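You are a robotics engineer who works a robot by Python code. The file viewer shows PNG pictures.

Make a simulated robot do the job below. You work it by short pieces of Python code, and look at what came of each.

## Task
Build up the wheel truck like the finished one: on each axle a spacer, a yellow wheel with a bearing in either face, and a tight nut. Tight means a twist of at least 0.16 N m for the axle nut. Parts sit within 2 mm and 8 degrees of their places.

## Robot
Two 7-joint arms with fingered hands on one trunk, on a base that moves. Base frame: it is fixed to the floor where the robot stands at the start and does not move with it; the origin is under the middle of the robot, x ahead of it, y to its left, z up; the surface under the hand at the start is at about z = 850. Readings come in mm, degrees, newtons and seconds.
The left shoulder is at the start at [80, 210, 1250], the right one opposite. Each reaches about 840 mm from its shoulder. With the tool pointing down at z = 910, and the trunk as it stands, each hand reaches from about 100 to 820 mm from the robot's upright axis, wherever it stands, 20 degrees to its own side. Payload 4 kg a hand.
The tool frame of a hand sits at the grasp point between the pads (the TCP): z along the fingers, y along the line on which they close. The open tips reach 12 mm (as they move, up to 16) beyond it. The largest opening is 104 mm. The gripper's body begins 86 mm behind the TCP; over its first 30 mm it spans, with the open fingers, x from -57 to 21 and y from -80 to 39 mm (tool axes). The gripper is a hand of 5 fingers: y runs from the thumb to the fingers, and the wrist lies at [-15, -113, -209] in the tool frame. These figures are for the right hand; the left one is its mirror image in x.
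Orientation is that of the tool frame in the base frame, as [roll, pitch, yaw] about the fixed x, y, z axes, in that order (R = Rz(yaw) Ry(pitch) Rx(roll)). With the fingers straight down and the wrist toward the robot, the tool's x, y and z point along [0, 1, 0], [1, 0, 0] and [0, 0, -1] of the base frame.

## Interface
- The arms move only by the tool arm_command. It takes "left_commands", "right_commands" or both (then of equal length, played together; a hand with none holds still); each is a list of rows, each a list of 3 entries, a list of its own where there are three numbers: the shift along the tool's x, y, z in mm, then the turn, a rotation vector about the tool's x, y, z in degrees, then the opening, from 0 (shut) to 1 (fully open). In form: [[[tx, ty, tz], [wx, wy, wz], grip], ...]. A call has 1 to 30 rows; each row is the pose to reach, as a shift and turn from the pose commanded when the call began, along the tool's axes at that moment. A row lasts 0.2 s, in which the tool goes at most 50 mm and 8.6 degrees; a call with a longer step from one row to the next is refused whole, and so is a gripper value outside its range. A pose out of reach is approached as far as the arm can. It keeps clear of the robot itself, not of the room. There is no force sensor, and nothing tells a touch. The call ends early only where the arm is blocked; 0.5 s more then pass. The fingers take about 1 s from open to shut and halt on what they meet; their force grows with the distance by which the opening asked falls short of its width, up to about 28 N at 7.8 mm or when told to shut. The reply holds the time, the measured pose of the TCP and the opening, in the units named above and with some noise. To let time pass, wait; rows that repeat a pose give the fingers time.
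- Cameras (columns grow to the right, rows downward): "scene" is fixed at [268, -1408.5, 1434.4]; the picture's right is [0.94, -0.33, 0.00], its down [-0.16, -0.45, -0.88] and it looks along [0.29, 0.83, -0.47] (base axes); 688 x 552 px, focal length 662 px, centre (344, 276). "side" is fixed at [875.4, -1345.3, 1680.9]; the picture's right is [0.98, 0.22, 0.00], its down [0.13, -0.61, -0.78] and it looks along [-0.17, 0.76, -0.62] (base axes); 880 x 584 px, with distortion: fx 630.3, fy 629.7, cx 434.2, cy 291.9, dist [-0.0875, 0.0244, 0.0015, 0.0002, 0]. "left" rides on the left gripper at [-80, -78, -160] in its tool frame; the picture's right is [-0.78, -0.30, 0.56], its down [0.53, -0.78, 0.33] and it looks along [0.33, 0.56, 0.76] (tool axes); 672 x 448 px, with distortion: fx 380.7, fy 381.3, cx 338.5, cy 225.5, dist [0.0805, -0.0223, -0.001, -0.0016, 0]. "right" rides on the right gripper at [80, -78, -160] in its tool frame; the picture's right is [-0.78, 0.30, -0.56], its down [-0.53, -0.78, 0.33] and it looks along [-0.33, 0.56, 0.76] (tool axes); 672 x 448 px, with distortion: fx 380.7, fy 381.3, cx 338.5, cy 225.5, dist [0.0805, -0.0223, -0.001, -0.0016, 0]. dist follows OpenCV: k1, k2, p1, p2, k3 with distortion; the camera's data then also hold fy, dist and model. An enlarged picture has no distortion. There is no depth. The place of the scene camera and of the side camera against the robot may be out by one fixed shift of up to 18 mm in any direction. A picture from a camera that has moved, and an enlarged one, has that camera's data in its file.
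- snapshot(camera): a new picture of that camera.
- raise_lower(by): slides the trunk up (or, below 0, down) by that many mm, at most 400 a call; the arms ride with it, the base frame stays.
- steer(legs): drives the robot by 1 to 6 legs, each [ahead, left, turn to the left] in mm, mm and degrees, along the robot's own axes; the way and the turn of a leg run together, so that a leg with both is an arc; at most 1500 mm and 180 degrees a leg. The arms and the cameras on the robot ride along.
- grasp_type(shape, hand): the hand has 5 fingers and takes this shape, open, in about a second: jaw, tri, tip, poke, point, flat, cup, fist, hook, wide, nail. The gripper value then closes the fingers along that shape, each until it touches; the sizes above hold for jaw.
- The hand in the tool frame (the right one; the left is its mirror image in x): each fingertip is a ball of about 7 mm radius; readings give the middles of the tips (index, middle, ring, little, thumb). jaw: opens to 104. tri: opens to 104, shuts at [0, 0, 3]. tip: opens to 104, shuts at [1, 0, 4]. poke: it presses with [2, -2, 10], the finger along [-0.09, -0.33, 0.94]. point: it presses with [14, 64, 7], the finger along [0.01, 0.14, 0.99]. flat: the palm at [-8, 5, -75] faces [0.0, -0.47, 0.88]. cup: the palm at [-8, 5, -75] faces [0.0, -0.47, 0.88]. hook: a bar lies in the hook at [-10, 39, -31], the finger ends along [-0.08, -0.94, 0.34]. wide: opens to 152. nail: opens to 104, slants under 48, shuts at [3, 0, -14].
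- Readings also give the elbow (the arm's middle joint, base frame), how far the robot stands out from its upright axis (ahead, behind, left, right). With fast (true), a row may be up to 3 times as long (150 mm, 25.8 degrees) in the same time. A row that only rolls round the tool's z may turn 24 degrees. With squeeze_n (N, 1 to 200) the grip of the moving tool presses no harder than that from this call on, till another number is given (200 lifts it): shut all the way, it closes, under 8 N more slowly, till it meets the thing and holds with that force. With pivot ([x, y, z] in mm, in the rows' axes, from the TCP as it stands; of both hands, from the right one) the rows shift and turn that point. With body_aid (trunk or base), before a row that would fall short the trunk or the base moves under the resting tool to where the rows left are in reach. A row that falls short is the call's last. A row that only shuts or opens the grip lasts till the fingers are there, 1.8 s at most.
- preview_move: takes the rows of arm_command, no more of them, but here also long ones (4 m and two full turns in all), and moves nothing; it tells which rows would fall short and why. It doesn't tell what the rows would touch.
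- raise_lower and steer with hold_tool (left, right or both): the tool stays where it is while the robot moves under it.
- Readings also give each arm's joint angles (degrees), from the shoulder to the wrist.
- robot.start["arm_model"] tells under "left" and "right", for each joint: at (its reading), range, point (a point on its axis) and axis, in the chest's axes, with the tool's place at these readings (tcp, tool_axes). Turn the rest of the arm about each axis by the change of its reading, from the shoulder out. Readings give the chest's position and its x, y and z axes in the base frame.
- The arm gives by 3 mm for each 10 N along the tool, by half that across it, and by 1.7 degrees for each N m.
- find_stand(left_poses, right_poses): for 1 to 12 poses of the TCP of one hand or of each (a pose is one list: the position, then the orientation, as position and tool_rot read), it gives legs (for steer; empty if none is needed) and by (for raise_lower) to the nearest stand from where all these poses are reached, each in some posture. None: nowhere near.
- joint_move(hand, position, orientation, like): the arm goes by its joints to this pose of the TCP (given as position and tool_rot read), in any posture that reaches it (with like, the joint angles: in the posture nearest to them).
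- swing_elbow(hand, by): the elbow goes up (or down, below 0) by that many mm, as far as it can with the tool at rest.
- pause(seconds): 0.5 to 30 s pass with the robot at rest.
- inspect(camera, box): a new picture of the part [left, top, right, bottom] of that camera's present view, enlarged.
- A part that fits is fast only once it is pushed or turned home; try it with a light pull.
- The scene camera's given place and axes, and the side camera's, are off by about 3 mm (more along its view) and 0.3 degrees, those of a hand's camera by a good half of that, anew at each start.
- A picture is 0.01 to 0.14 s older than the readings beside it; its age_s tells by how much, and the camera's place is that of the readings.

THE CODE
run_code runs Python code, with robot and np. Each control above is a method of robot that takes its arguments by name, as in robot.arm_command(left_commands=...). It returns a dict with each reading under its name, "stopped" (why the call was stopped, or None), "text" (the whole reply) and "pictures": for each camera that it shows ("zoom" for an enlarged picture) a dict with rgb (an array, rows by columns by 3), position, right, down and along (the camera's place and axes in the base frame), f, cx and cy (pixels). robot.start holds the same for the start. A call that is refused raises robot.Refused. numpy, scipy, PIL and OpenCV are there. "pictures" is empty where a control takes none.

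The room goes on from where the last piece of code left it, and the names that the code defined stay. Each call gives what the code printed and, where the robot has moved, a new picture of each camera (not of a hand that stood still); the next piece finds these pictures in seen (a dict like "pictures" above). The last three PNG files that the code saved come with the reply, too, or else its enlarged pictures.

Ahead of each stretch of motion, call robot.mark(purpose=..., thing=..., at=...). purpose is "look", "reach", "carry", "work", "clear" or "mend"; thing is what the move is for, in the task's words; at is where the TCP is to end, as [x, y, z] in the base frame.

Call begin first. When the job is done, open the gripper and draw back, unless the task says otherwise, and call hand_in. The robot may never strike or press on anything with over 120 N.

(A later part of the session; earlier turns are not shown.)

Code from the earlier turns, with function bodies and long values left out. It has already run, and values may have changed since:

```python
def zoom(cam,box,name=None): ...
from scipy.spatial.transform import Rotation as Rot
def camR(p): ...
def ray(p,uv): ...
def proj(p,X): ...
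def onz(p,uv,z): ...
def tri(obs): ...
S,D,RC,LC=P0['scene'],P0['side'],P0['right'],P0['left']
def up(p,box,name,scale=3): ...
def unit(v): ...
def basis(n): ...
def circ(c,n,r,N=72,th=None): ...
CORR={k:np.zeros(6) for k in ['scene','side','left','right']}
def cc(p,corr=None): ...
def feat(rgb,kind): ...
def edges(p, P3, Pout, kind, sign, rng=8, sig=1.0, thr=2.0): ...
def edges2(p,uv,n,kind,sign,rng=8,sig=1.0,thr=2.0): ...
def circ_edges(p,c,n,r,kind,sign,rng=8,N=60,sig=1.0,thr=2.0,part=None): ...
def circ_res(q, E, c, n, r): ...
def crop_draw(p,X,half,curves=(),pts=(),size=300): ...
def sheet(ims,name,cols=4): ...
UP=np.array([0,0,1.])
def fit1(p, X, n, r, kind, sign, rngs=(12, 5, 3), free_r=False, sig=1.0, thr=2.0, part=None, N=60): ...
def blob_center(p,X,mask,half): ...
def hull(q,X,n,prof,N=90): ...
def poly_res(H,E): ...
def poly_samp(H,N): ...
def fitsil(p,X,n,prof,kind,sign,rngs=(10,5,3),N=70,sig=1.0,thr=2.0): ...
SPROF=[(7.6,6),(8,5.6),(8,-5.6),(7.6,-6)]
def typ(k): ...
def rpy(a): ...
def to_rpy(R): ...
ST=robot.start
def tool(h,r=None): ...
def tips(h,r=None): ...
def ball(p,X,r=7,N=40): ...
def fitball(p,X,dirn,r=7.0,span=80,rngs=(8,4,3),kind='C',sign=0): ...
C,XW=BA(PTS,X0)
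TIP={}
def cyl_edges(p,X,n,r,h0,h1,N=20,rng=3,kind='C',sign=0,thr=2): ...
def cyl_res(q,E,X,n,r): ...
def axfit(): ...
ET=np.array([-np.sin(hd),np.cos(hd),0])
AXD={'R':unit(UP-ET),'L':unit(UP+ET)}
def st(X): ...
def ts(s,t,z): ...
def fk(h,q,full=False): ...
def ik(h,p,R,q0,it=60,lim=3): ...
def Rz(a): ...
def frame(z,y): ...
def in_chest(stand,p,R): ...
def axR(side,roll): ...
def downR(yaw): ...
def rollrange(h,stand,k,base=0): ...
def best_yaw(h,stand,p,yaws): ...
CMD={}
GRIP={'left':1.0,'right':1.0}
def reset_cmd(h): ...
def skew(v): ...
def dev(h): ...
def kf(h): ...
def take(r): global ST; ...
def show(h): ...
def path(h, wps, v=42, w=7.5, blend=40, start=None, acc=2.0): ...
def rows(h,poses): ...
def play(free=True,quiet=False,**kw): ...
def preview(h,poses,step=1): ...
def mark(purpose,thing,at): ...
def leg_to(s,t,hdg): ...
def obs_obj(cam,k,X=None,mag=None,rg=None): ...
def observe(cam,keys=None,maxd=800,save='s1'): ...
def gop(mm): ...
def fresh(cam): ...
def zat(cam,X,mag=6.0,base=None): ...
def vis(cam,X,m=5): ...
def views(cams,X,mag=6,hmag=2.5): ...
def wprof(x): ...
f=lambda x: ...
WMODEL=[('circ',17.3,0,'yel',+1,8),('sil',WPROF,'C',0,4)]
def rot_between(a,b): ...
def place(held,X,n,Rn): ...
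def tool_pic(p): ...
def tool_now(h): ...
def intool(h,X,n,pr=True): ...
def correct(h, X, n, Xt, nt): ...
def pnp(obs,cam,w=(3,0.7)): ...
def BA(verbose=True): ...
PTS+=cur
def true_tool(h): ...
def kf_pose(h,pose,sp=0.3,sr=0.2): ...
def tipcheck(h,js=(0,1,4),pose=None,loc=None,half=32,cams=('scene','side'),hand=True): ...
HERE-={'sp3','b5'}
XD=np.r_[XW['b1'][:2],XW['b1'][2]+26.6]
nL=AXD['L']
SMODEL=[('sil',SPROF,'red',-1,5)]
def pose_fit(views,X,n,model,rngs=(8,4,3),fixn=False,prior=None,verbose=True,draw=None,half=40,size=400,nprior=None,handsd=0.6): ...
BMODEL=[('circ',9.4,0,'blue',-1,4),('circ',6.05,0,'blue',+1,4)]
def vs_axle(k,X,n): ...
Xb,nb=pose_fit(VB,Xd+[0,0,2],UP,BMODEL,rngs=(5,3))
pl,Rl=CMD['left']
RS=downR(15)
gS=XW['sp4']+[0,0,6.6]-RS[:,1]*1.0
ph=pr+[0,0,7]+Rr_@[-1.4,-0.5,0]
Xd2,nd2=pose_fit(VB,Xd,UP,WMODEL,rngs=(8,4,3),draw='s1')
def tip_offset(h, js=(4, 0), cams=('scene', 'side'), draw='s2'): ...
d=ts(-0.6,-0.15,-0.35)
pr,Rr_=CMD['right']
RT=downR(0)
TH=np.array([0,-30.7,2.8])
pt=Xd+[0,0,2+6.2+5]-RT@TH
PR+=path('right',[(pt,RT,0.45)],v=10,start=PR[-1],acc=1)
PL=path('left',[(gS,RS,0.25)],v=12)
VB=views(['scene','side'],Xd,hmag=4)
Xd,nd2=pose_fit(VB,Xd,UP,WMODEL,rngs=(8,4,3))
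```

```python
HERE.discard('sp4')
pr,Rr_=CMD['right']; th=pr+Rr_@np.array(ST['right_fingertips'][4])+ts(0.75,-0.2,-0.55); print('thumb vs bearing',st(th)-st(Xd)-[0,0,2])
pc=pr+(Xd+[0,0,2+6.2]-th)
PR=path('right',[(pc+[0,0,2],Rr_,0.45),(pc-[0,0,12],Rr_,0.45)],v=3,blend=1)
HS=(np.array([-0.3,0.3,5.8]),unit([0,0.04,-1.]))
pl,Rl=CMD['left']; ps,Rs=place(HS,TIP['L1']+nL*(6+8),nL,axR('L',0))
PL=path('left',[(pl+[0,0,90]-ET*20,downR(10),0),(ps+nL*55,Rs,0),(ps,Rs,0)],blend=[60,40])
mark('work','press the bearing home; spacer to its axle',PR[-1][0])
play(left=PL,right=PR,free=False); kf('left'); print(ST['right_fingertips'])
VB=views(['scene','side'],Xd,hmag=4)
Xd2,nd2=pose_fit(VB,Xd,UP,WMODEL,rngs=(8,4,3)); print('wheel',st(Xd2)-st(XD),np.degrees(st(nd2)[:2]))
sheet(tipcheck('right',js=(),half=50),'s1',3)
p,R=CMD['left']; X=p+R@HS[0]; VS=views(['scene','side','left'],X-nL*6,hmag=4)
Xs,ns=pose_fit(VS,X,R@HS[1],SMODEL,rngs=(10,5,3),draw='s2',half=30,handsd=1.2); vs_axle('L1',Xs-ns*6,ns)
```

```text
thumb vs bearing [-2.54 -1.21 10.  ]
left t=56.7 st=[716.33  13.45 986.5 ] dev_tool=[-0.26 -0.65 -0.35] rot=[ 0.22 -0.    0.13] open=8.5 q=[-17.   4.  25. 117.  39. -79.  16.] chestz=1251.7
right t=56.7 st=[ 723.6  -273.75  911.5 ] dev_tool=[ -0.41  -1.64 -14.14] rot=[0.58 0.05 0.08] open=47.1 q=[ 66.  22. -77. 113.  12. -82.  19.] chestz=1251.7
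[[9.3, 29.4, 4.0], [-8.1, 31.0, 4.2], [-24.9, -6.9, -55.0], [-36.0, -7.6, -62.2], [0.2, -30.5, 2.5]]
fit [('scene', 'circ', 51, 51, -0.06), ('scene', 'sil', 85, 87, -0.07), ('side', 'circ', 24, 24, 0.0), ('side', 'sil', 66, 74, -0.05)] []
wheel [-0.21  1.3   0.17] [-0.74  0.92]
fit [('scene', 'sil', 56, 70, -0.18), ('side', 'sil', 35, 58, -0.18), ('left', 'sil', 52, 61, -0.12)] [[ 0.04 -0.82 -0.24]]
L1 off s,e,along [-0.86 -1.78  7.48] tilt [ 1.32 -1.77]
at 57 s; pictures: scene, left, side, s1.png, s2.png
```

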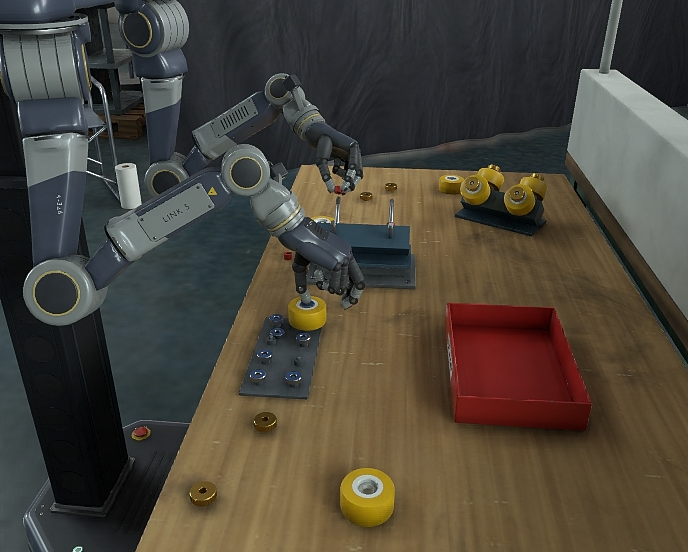

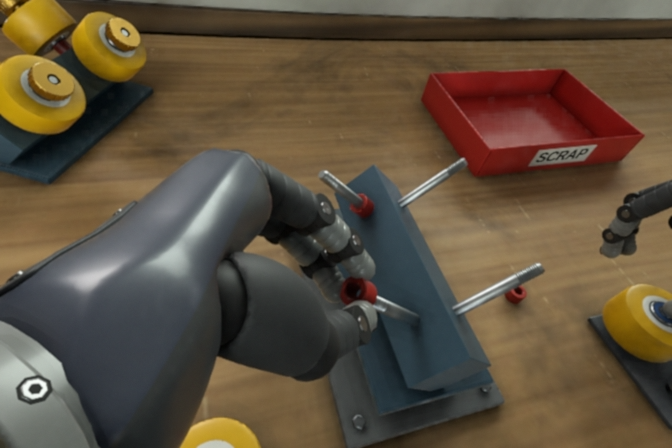

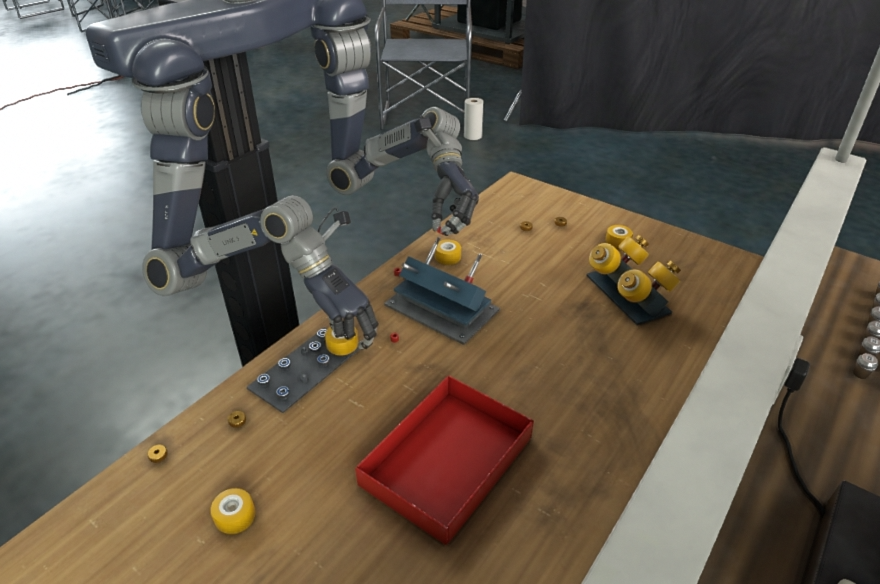

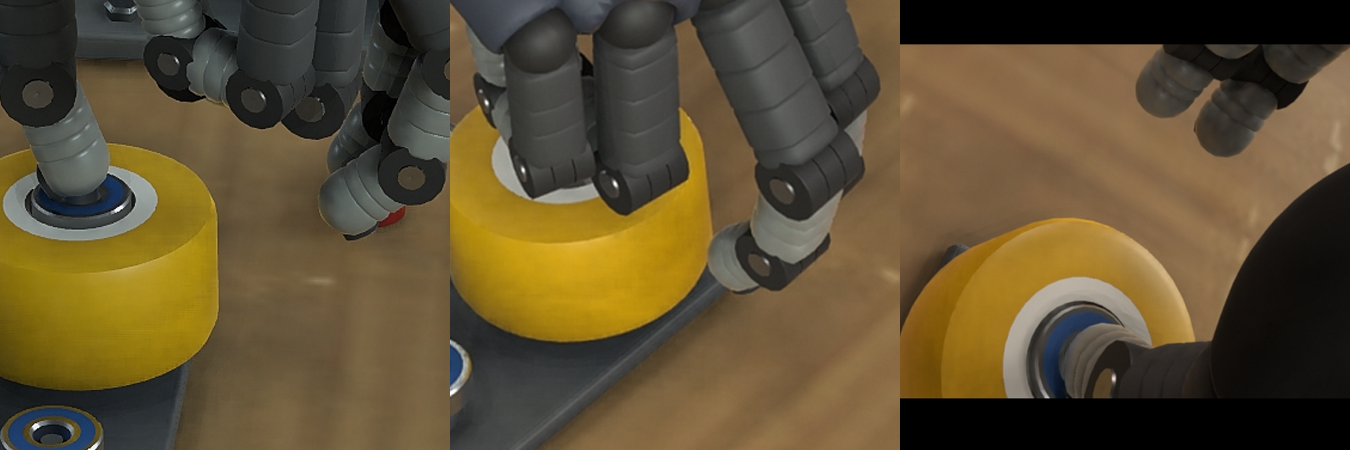

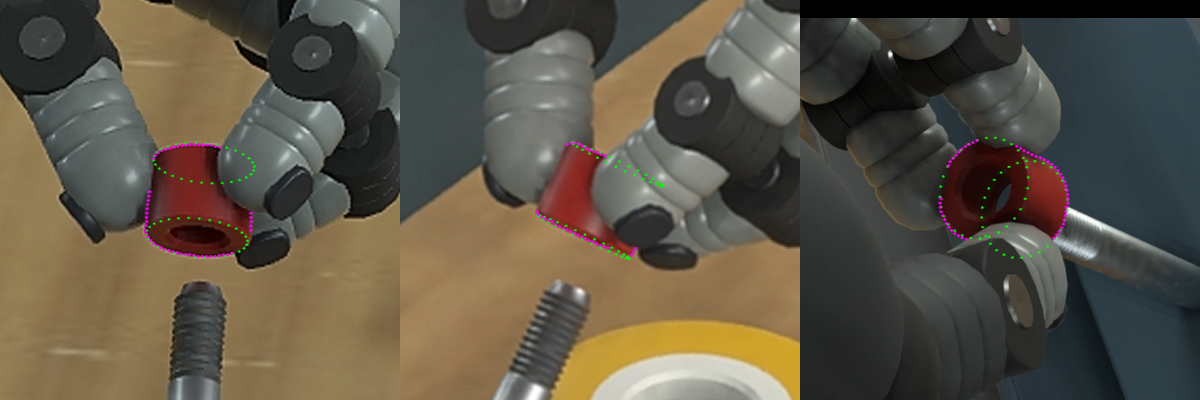

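```python
XDw=Xd2.copy()
def spacer_on(h,k,Xs,ns):
    n=AXD[k[0]]; p1,R1=correct(h,Xs-ns*6,ns,TIP[k]+n*3,n)
    P=path(h,[(p1,R1,0),(p1-n*10,R1,0)],v=5,blend=2); P+=path(h,[(p1-n*61.3,R1,0)],v=14,start=P[-1],acc=1)
    return P
PL=spacer_on('left','L1',Xs,ns)
pr,Rr_=CMD['right']; RS=downR(0); gS=XW['sp1']+[0,0,6.6]-RS[:,1]*0.6
PR=path('right',[(pr+[0,0,34],Rr_,0.45),(gS+[0,0,62]-ET*15,RS,0.30),(gS+[0,0,25],RS,0.28)],v=22,blend=[16,25])
print(np.array([st(a[0]) for a in PR]))
mark('carry','spacer onto its axle; right hand to the next spacer',PL[-1][0])
play(left=PL,right=PR,free=False); kf('right')
sheet(tipcheck('right',half=45)+tipcheck('left',js=(),half=45),'s1',3)
observe('right',['sp1']); tt=true_tool('right'); print('true-cmd by hand cam',st(tt[0]-CMD['right'][0]))
print(st(tip_offset('right',js=(4,))))
```

```text
[[ 725.08 -273.34  903.03]
 [ 725.24 -272.94  920.06]
 [ 731.42 -256.74  929.58]
 [ 739.35 -235.94  927.36]
 [ 746.79 -215.47  922.87]
 [ 750.65 -199.76  907.97]
 [ 750.89 -192.85  892.4 ]
 [ 750.89 -190.71  887.14]]
left t=59.9 st=[718.47 -31.75 938.2 ] dev_tool=[-0.16  1.16  0.16] rot=[ 0.2   0.1  -0.12] open=4.2 q=[-22.  -4.  19. 112.  37. -61.  18.] chestz=1250.1
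right t=59.9 st=[ 753.17 -192.02  888.  ] dev_tool=[-1.3   2.29 -0.86] rot=[-0.1  -0.    0.18] open=28.1 q=[ 43.  26. -74. 104.   5. -80.  36.] chestz=1250.1
sp1 [ 0.02 -0.17  0.09]; 
true-cmd by hand cam [ 0.68  0.29 -1.24]
scene 4 [0.12 0.04 0.05] 8.03 0.17 True
side 4 [ 3.91 -0.58 -3.53] 4.84 0.77 False
[0.1  0.03 0.04]
at 60 s; pictures: scene, right, left, side, s1.png, s2.png
```

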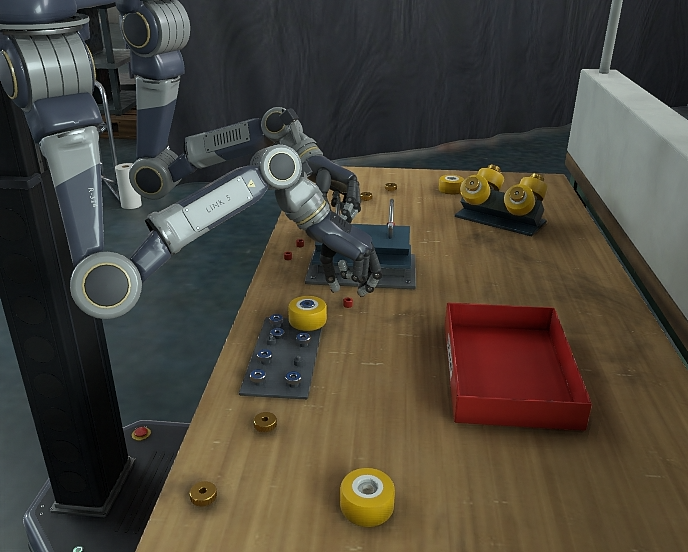

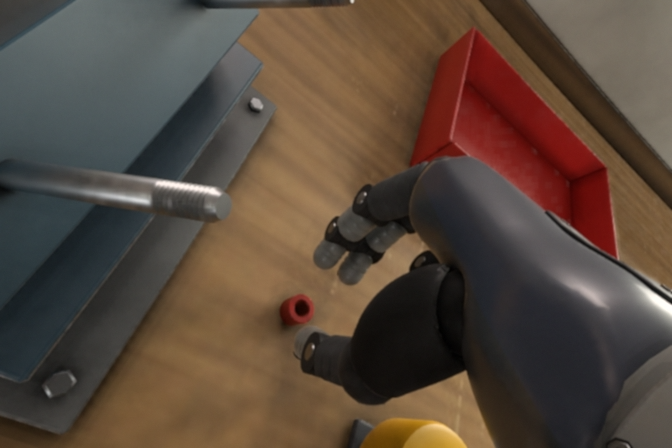

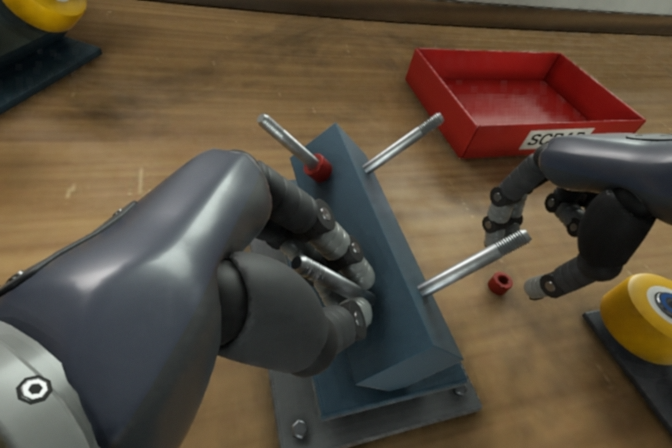

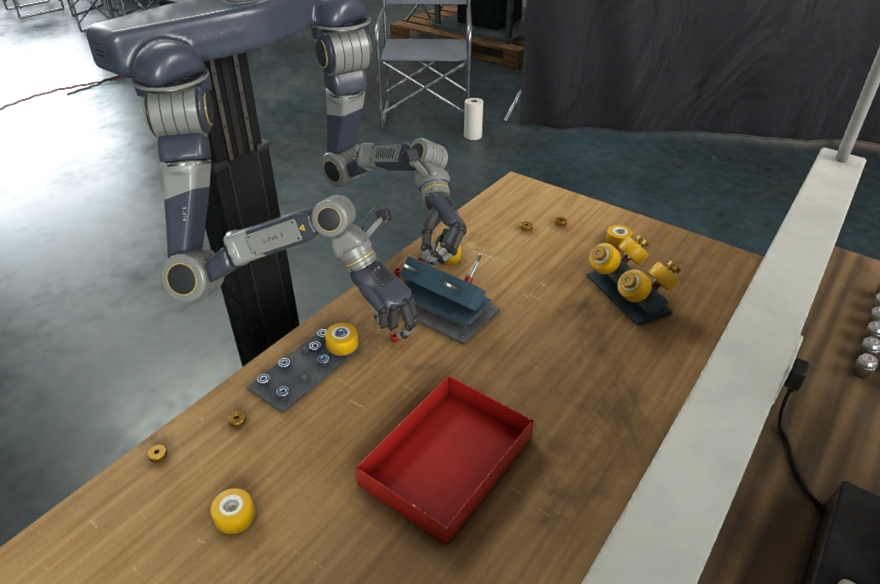

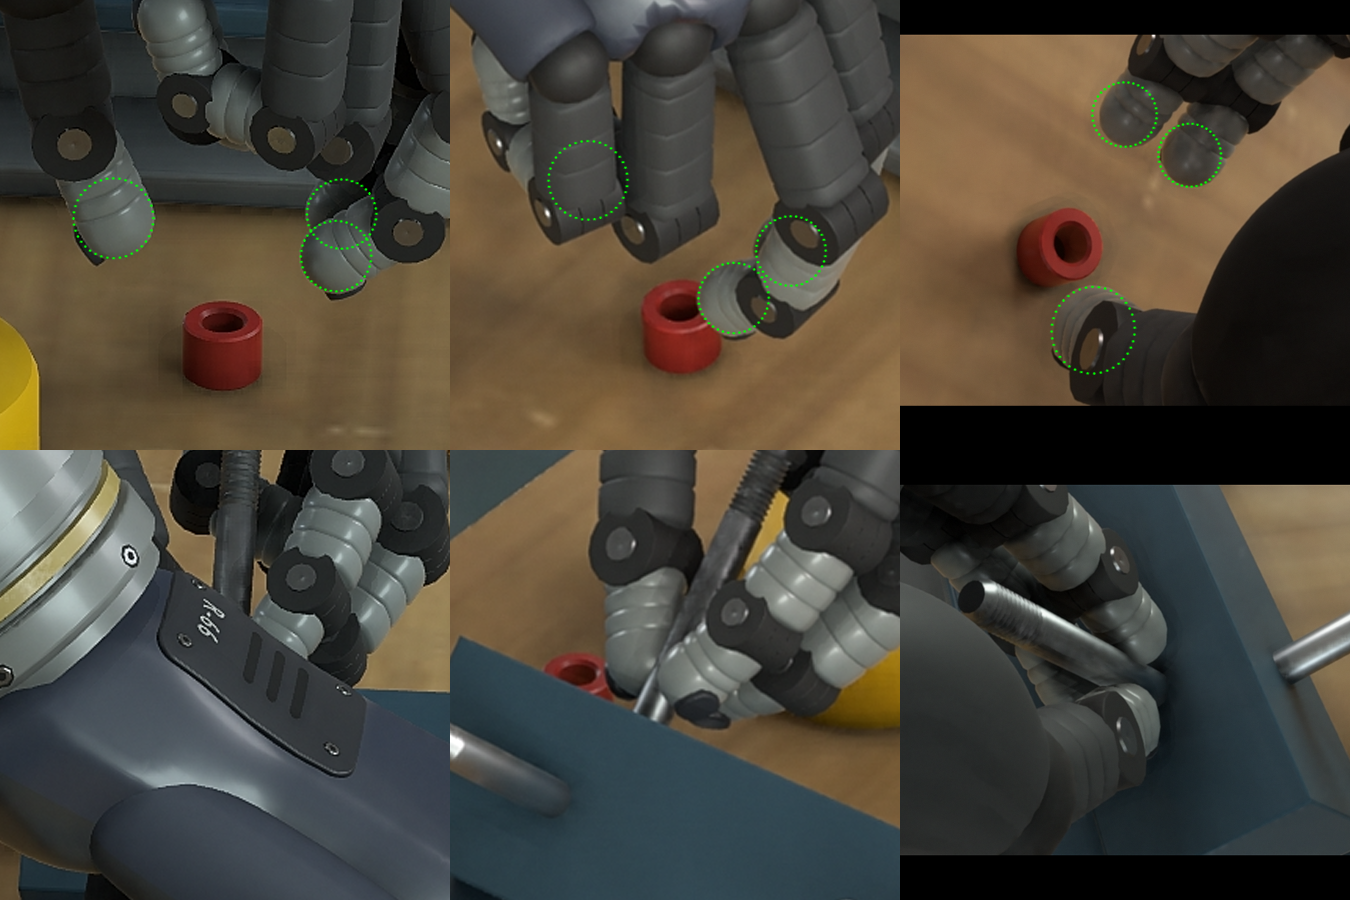

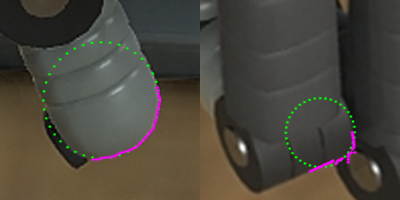

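```python
Xf=onz(cc(S),(300,243),856); print(st(Xf))
V=[zat('scene',Xf,6),zat('side',Xf,6),zat('right',Xf,3) if vis('right',Xf) else zat('left',Xf,3)]
print(vis('right',Xf),vis('left',Xf))
sheet([crop_draw(p,Xf,40*p['f']/((Xf-p['position'])@p['along']),[],[],450) for p in V],'s1',3)
```

```text
[636.68  35.69 856.  ]
False False
at 60 s; pictures: s1.png
```

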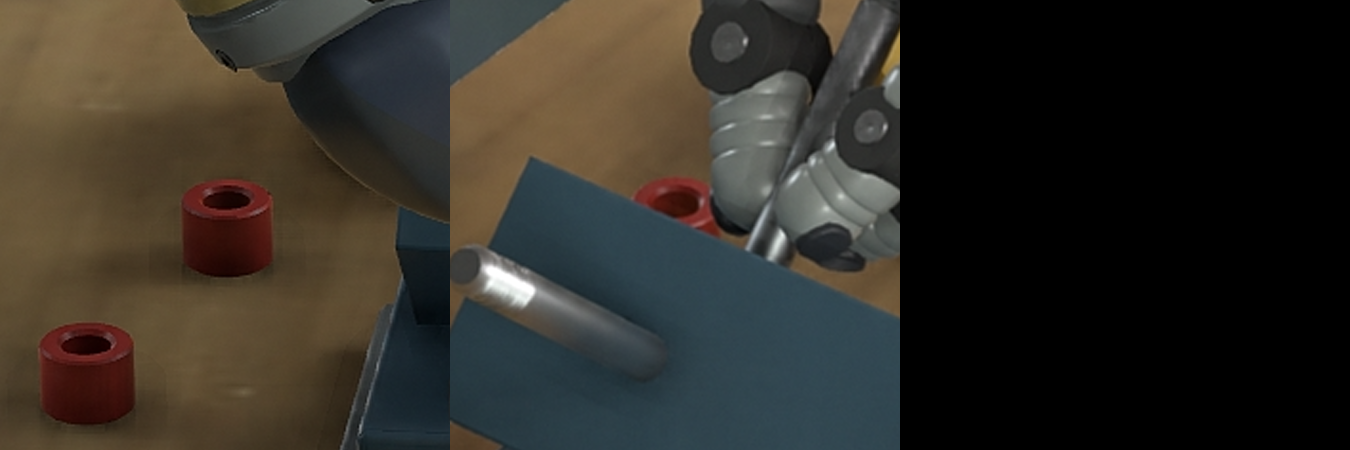

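```python
F=fitsil(V[0],Xf,UP,SPROF,'red',-1,(10,4,3)); Xf=onz(cc(V[0]),proj(cc(V[0]),F['X']),XW['sp2'][2]); print(st(Xf),F['n'],F['rms'])
pl,Rl=CMD['left']; RF=downR(-45); gF=Xf+[0,0,6.6]-RF[:,1]*0.6
PL=[(pl,Rl,0.26)]; PL+=path('left',[(pl+nL*92,Rl,0.28),(gF+[0,0,115],downR(-35),0.28),(gF+[0,0,30],RF,0.28)],blend=[22,45],start=PL[-1])
print(np.array([st(a[0]) for a in PL])); r=preview('left',PL+[(gF,RF,.28)])
if 'every row' in r['text']:
    mark('mend','the fallen spacer',PL[-1][0]); play(left=PL)
    sheet(tipcheck('left',half=45),'s1',3); print(st(tip_offset('left',js=(4,))))
```

```text
[637.    35.62 855.54] 70 0.22989636892922757
[[717.3  -31.58 938.15]
 [717.3  -24.02 945.7 ]
 [717.3   -1.36 968.37]
 [714.64  27.06 995.84]
 [704.25  33.17 998.26]
 [693.86  34.22 995.63]
 [683.47  34.55 992.28]
 [673.1   34.88 988.74]
 [662.86  35.21 983.86]
 [652.9   35.53 976.33]
 [643.48  35.83 963.87]
 [636.68  36.04 934.87]
 [636.57  36.05 902.82]
 [636.57  36.05 892.14]]
every row is in reach
left fingertips at the last pose, as now bent (base frame): [[591.0, -238.0, 859.0], [605.0, -229.0, 860.0], [618.0, -216.0, 928.0], [628.0, -211.0, 932.0], [593.0, -220.0, 860.0]]
left t=64.6 st=[637.67  33.77 892.8 ] dev_tool=[-0.83  2.39 -0.66] rot=[-0.1   0.1  -0.12] open=26.1 q=[-18.  -6.  14. 121.  24. -85. -35.] chestz=1250.6
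scene 4 [-0.07 -1.08 -2.4 ] 7.98 0.11 True
side 4 [ 1.54 -0.73 -2.26] 6.58 0.49 False
[-0.06 -0.94 -2.09]
at 65 s; pictures: scene, left, side, s1.png, s2.png
```

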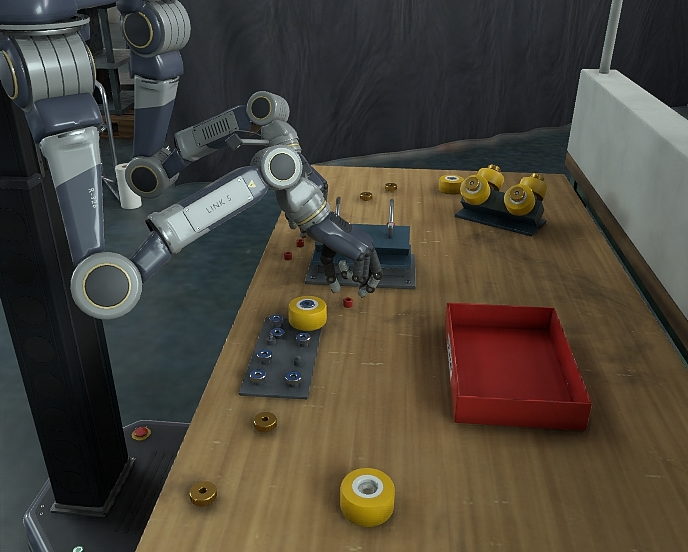

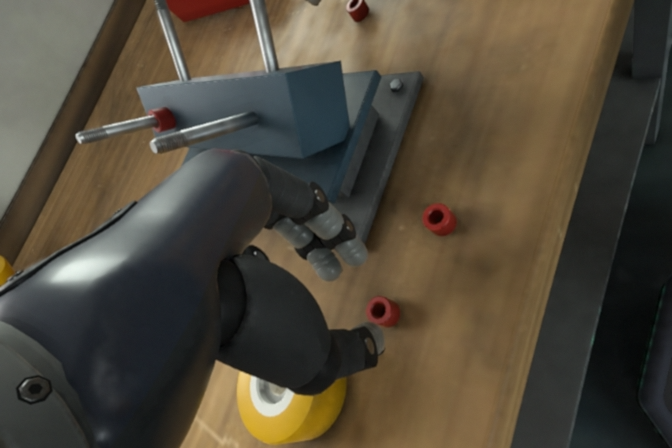

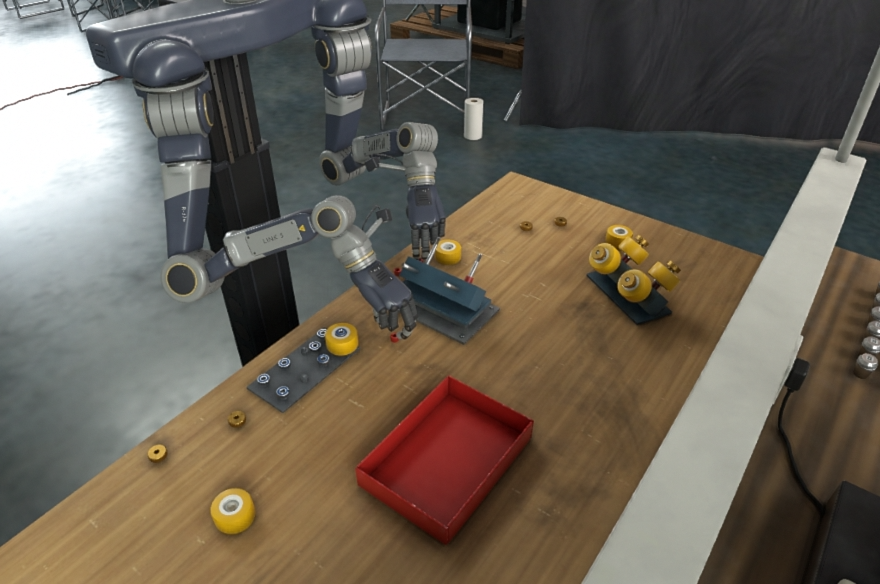

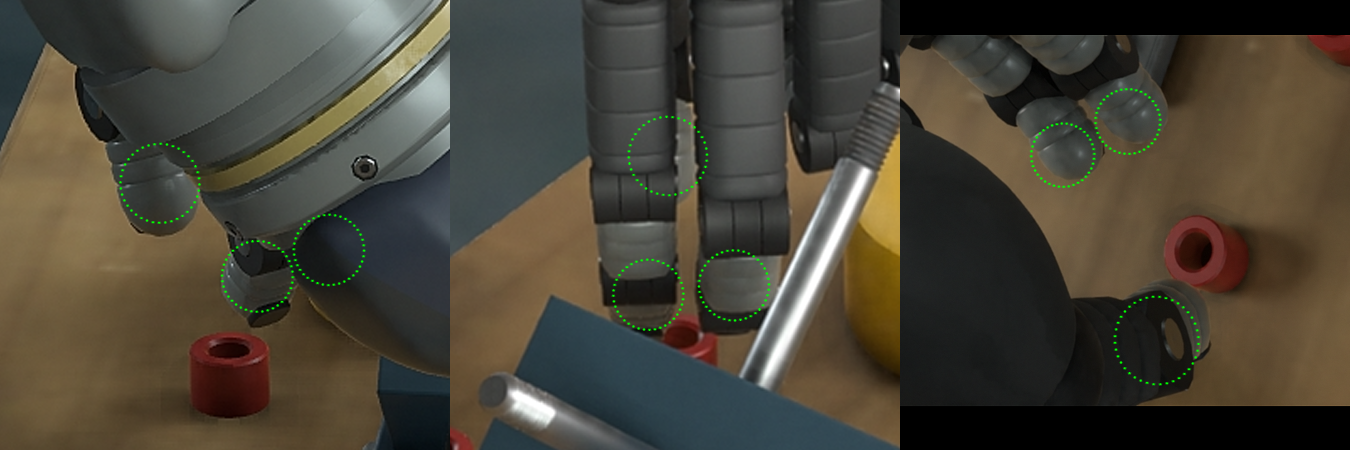

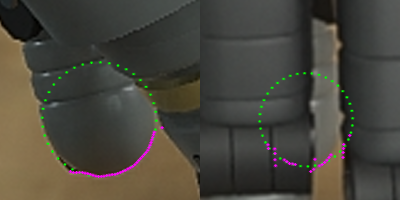

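```python
SHOT=np.array([.8,.8,.8,.07,.07,.07])
XW['sp5']=Xf; 
def true_tool(h,keys=None,pr=True):
    n0=len(PTS); observe(h,keys); ob=PTS[n0:]; del PTS[n0:]
    x,sd,rm=pnp(ob,h,(0.9,0.07)); p=ob[0][1]; a,b=tool_pic(p); q=cc(p,CORR[h]+x); q0=cc(p); T=camR(q).T@camR(q0)
    tt=(q['position']+T@(a-q0['position']),T@b)
    if pr: print(h,'true-cmd',st(tt[0]-CMD[h][0]),np.degrees(Rot.from_matrix(CMD[h][1].T@tt[1]).as_rotvec()),'true-read',st(tt[0]-tool(h)[0]),'sd',sd[:3],len(ob))
    return tt
tt=true_tool('left',['sp5','sp2','sp1','wB'])
tr=true_tool('right',['sp1'])
sheet(tipcheck('left',pose=tt,half=45),'s1',3)
```

```text
sp2 [-1.08  0.35 -0.52]; sp5 [-0.99  0.35 -0.59]; 
left true-cmd [ 0.66 -2.81 -1.1 ] [-0.1   0.08 -0.15] true-read [-0.05 -1.2  -1.58] sd [0.27 0.27 0.28] 2
sp1 [ 0.14 -1.17  0.64]; 
right true-cmd [ 1.54 -0.59 -0.95] [ 0.06 -0.18 -0.11] true-read [ 0.31  0.68 -0.92] sd [0.29 0.32 0.88] 1
at 65 s; pictures: s1.png
```

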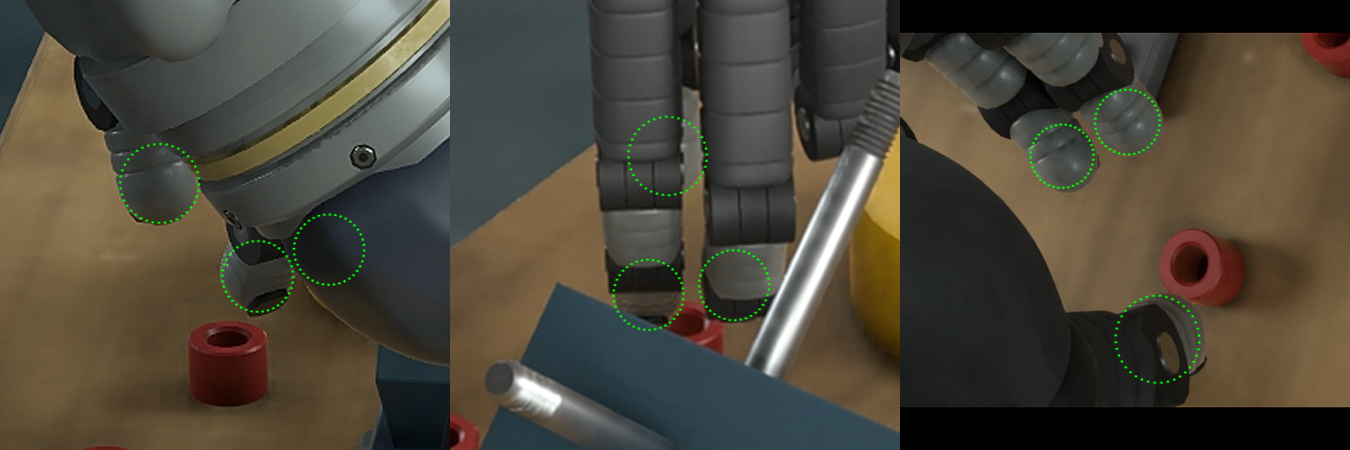

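```python
def adopt(h,tt,g=0.9,gr=0.5):
    CMD[h]=(CMD[h][0]+g*(tt[0]-CMD[h][0]),Rot.from_rotvec(gr*Rot.from_matrix(tt[1]@CMD[h][1].T).as_rotvec()).as_matrix()@CMD[h][1])
adopt('left',tt); adopt('right',tr,0.8)
mark('mend','the fallen spacer (left hand); next spacer (right hand)',gF)
play(left=path('left',[(gF,RF,0.25)],v=12),right=path('right',[(gS,RS,0.25)],v=12),free=False)
play(left=[(*CMD['left'],0.0)],right=[(*CMD['right'],0.0)],squeeze_n=8,free=False)
for h in GRIP: print(ST[h+'_fingertips'])
sheet(tipcheck('left',js=(),half=28)+tipcheck('right',js=(),half=28),'s1',3)
```

```text
left t=66.8 st=[635.75  38.06 862.8 ] dev_tool=[ 0.83 -2.01 -0.66] rot=[-0.    0.1   0.28] open=26.3 q=[-18.  -9.  14. 117.  26. -80. -39.] chestz=1250.6
right t=66.8 st=[ 751.56 -188.69  862.8 ] dev_tool=[ 2.03  0.67 -0.66] rot=[0.   0.   0.18] open=26.6 q=[ 45.  22. -76. 102.   1. -76.  35.] chestz=1250.6
left t=68.3 st=[635.66  38.02 862.7 ] dev_tool=[ 0.74 -2.05 -0.56] rot=[-0.    0.1   0.28] open=6.4 q=[-18.  -9.  14. 117.  26. -80. -39.] chestz=1250.6
right t=68.3 st=[ 751.51 -188.82  862.7 ] dev_tool=[ 1.89  0.62 -0.56] rot=[0.   0.   0.18] open=8.4 q=[ 45.  22. -76. 102.   1. -75.  35.] chestz=1250.6
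[[-8.5, 6.8, 4.0], [8.6, 11.2, 3.8], [24.4, -7.2, -60.1], [36.0, -8.3, -66.2], [-1.3, -12.3, 2.2]]
[[8.8, 12.8, 4.9], [-9.0, 9.1, 3.4], [-25.5, -7.0, -60.3], [-35.3, -7.3, -66.1], [0.0, -11.1, 3.4]]
at 68 s; pictures: scene, right, left, side, s1.png
```

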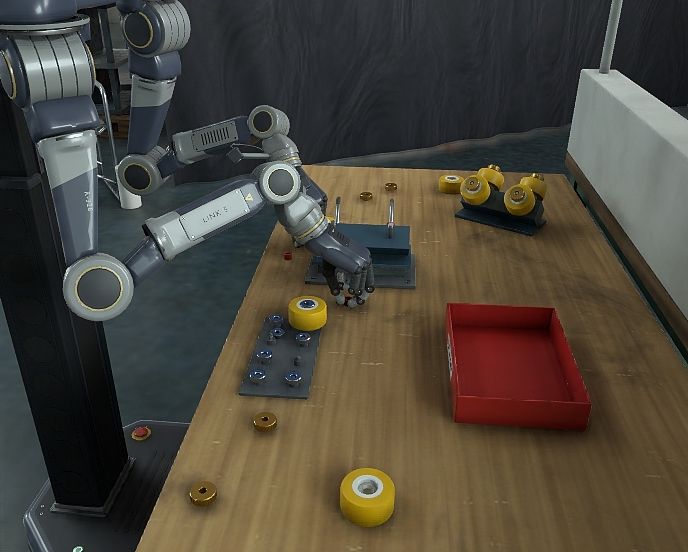

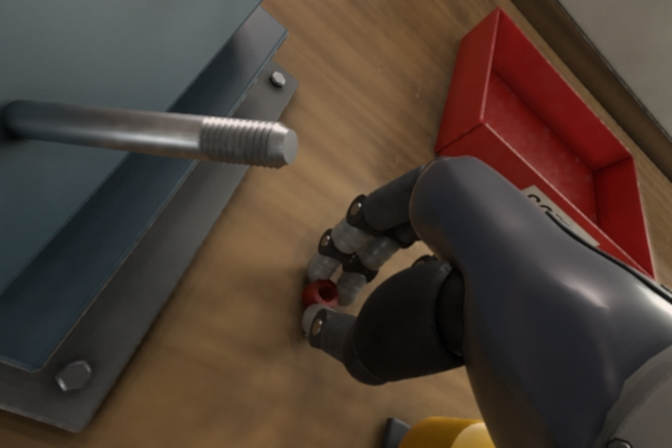

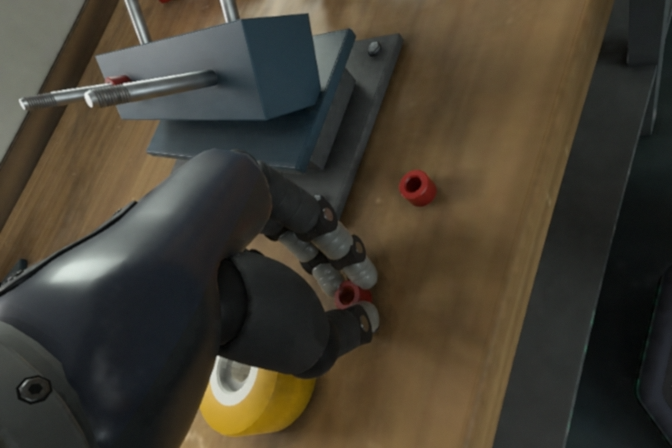

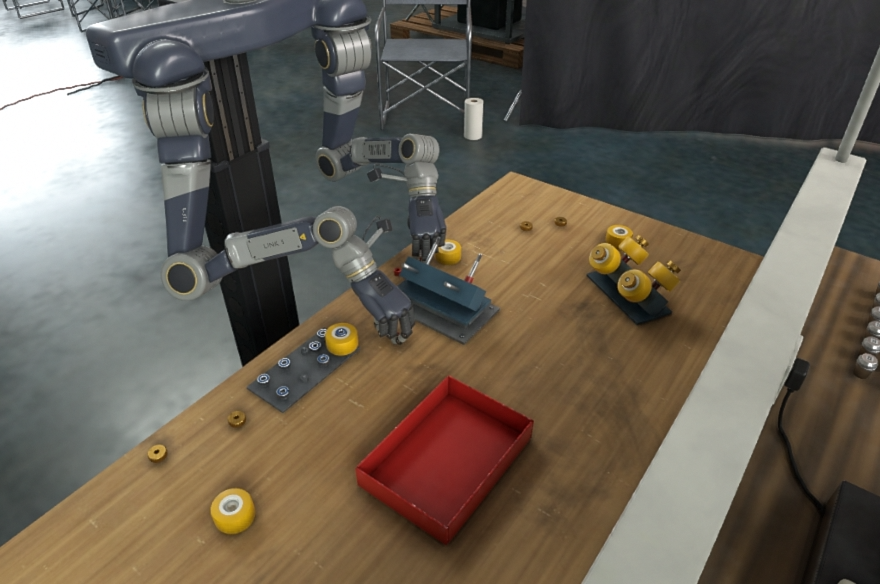

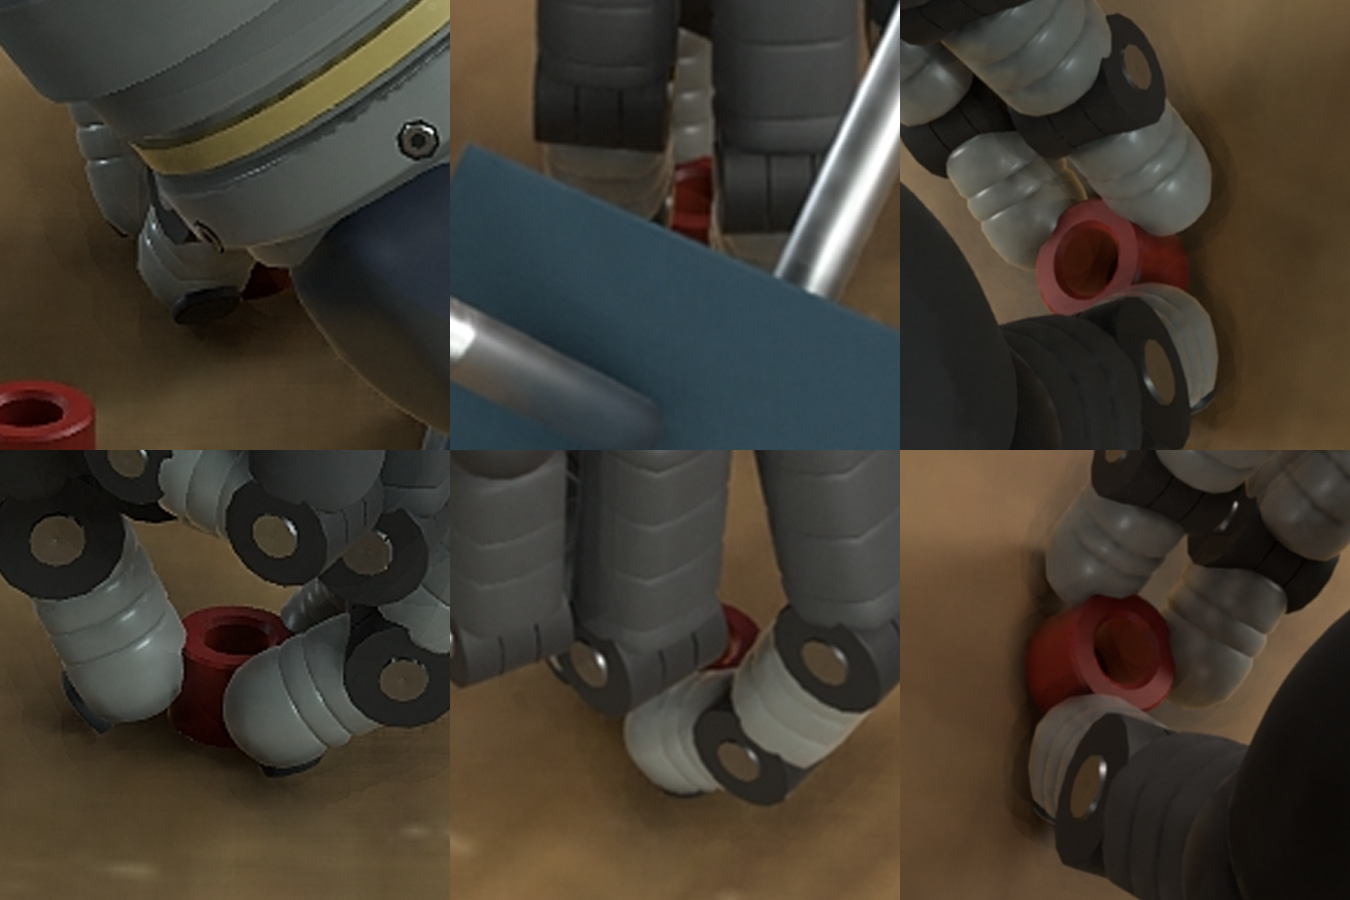

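```python
HERE-={'sp1'}
HS=(np.array([1.5,-1.5,5.8]),unit([0.08,0.0,-1.]))
pl,Rl=CMD['left']; ps,Rs=place(HS,TIP['L1']+nL*(6+7),nL,axR('L',0))
PL=path('left',[(pl+[0,0,95],downR(-35),0),(ps+nL*38,Rs,0),(ps,Rs,0)],blend=[45,25])
print(np.array([st(a[0]) for a in PL]))
mark('mend','the fallen spacer to its axle',ps); play(left=PL)
def meas_spacer(h,k,X=None,n=None,cams=None,rngs=(10,5,3)):
    p,R=CMD[h]; X=p+R@HS[0] if X is None else X; n=R@HS[1] if n is None else n
    V=views(cams or ['scene','side',h],X-n*6,hmag=4)
    Xs,ns=pose_fit(V,X,n,SMODEL,rngs=rngs,draw='s2',half=30,handsd=1.2); vs_axle(k,Xs-ns*6,ns); return Xs,ns
Xs,ns=meas_spacer('left','L1')
```

```text
[[ 636.57   36.05  873.16]
 [ 636.57   36.05  906.21]
 [ 642.14   36.17  943.88]
 [ 652.77   36.41  963.04]
 [ 664.27   36.66  975.24]
 [ 676.13   36.93  984.3 ]
 [ 688.09   37.2   992.51]
 [ 700.05   37.4  1000.66]
 [ 712.01   34.67 1005.87]
 [ 719.03   18.81  994.68]
 [ 719.03   11.02  986.89]]
left t=71.0 st=[719.28  13.24 988.2 ] dev_tool=[ 0.85  0.23 -2.44] rot=[ 0.39  0.13 -0.02] open=6.3 q=[-18.   8.  26. 118.  33. -86.  16.] chestz=1250.9
fit [('scene', 'sil', 47, 52, -0.15), ('side', 'sil', 54, 57, -0.22), ('left', 'sil', 37, 46, -0.16)] [[ 0.56  1.4  -0.71]]
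L1 off s,e,along [0.57 0.61 8.18] tilt [ 1.02 -4.  ]
at 71 s; pictures: scene, left, side, s2.png
```

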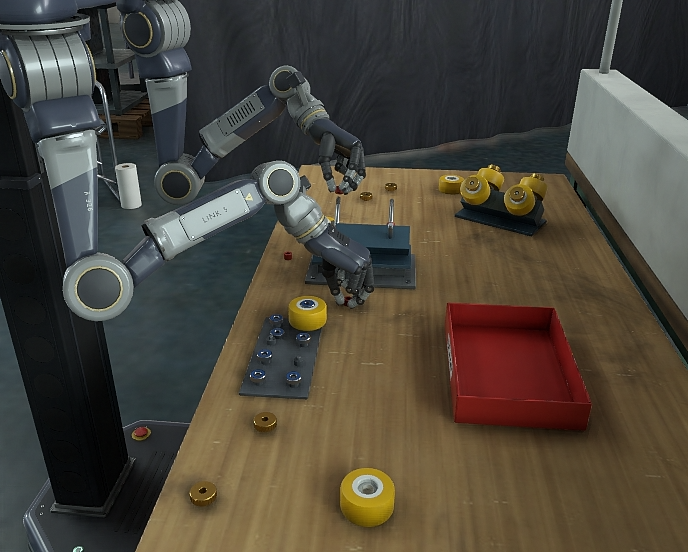

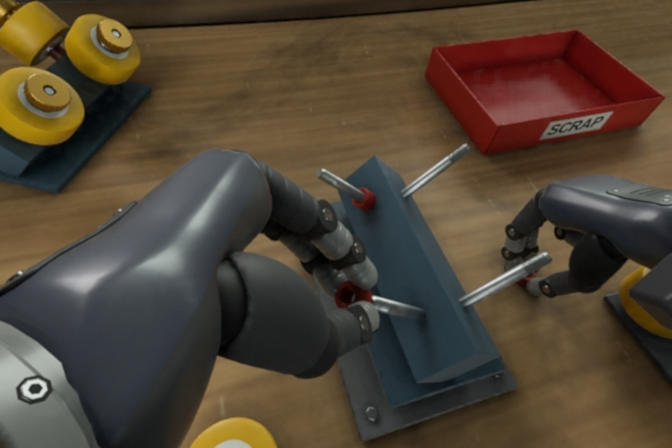

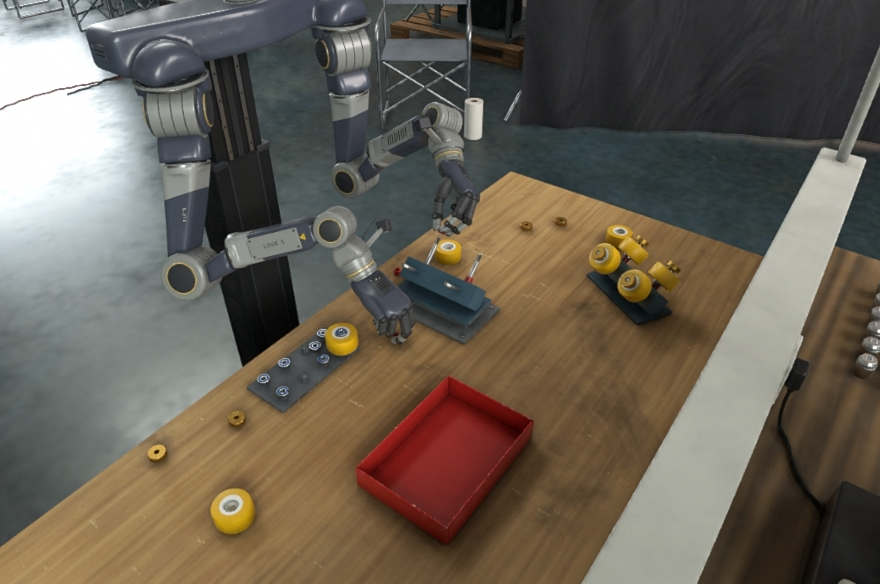

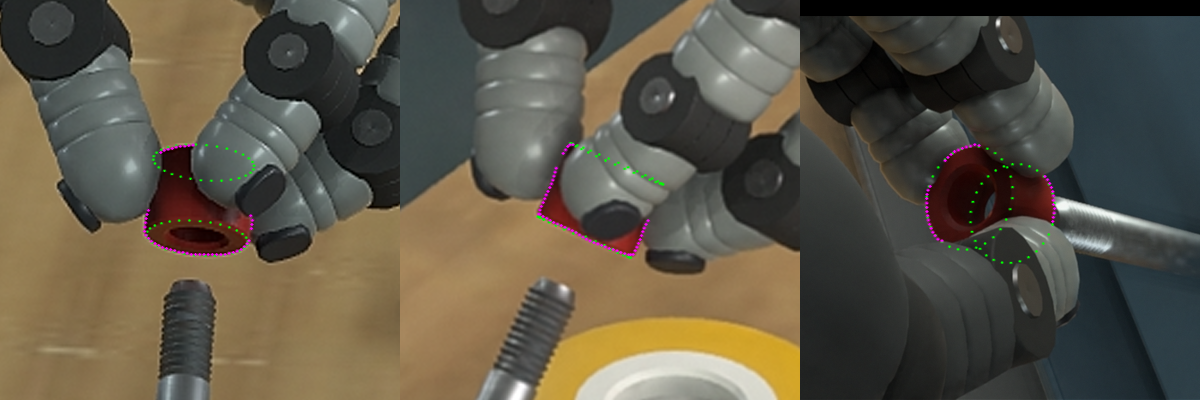

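```python
def advance(h,k,X,n,d,v=4,g=None):
    a=AXD[k[0]]; p1,R1=correct(h,X,n,TIP[k]+a*d,a); return path(h,[(p1,R1,g)],v=v,w=2.5,acc=1)
P=advance('left','L1',Xs-ns*6,ns,1.0); mark('mend','the fallen spacer onto its axle',P[-1][0]); play(left=P,free=False)
Xs,ns=meas_spacer('left','L1',TIP['L1']+nL*7,nL)
```

```text
left t=72.0 st=[716.78   9.05 983.1 ] dev_tool=[ 0.96 -1.54 -2.19] rot=[0.32 0.07 0.19] open=6.3 q=[-18.   4.  26. 117.  38. -80.  16.] chestz=1250.8
fit [('scene', 'sil', 36, 43, -0.08), ('side', 'sil', 50, 58, -0.27), ('left', 'sil', 36, 45, -0.07)] [[-0.34  0.65 -0.97]]
L1 off s,e,along [0.56 1.18 1.57] tilt [-1.17 -1.46]
at 72 s; pictures: scene, left, side, s2.png
```

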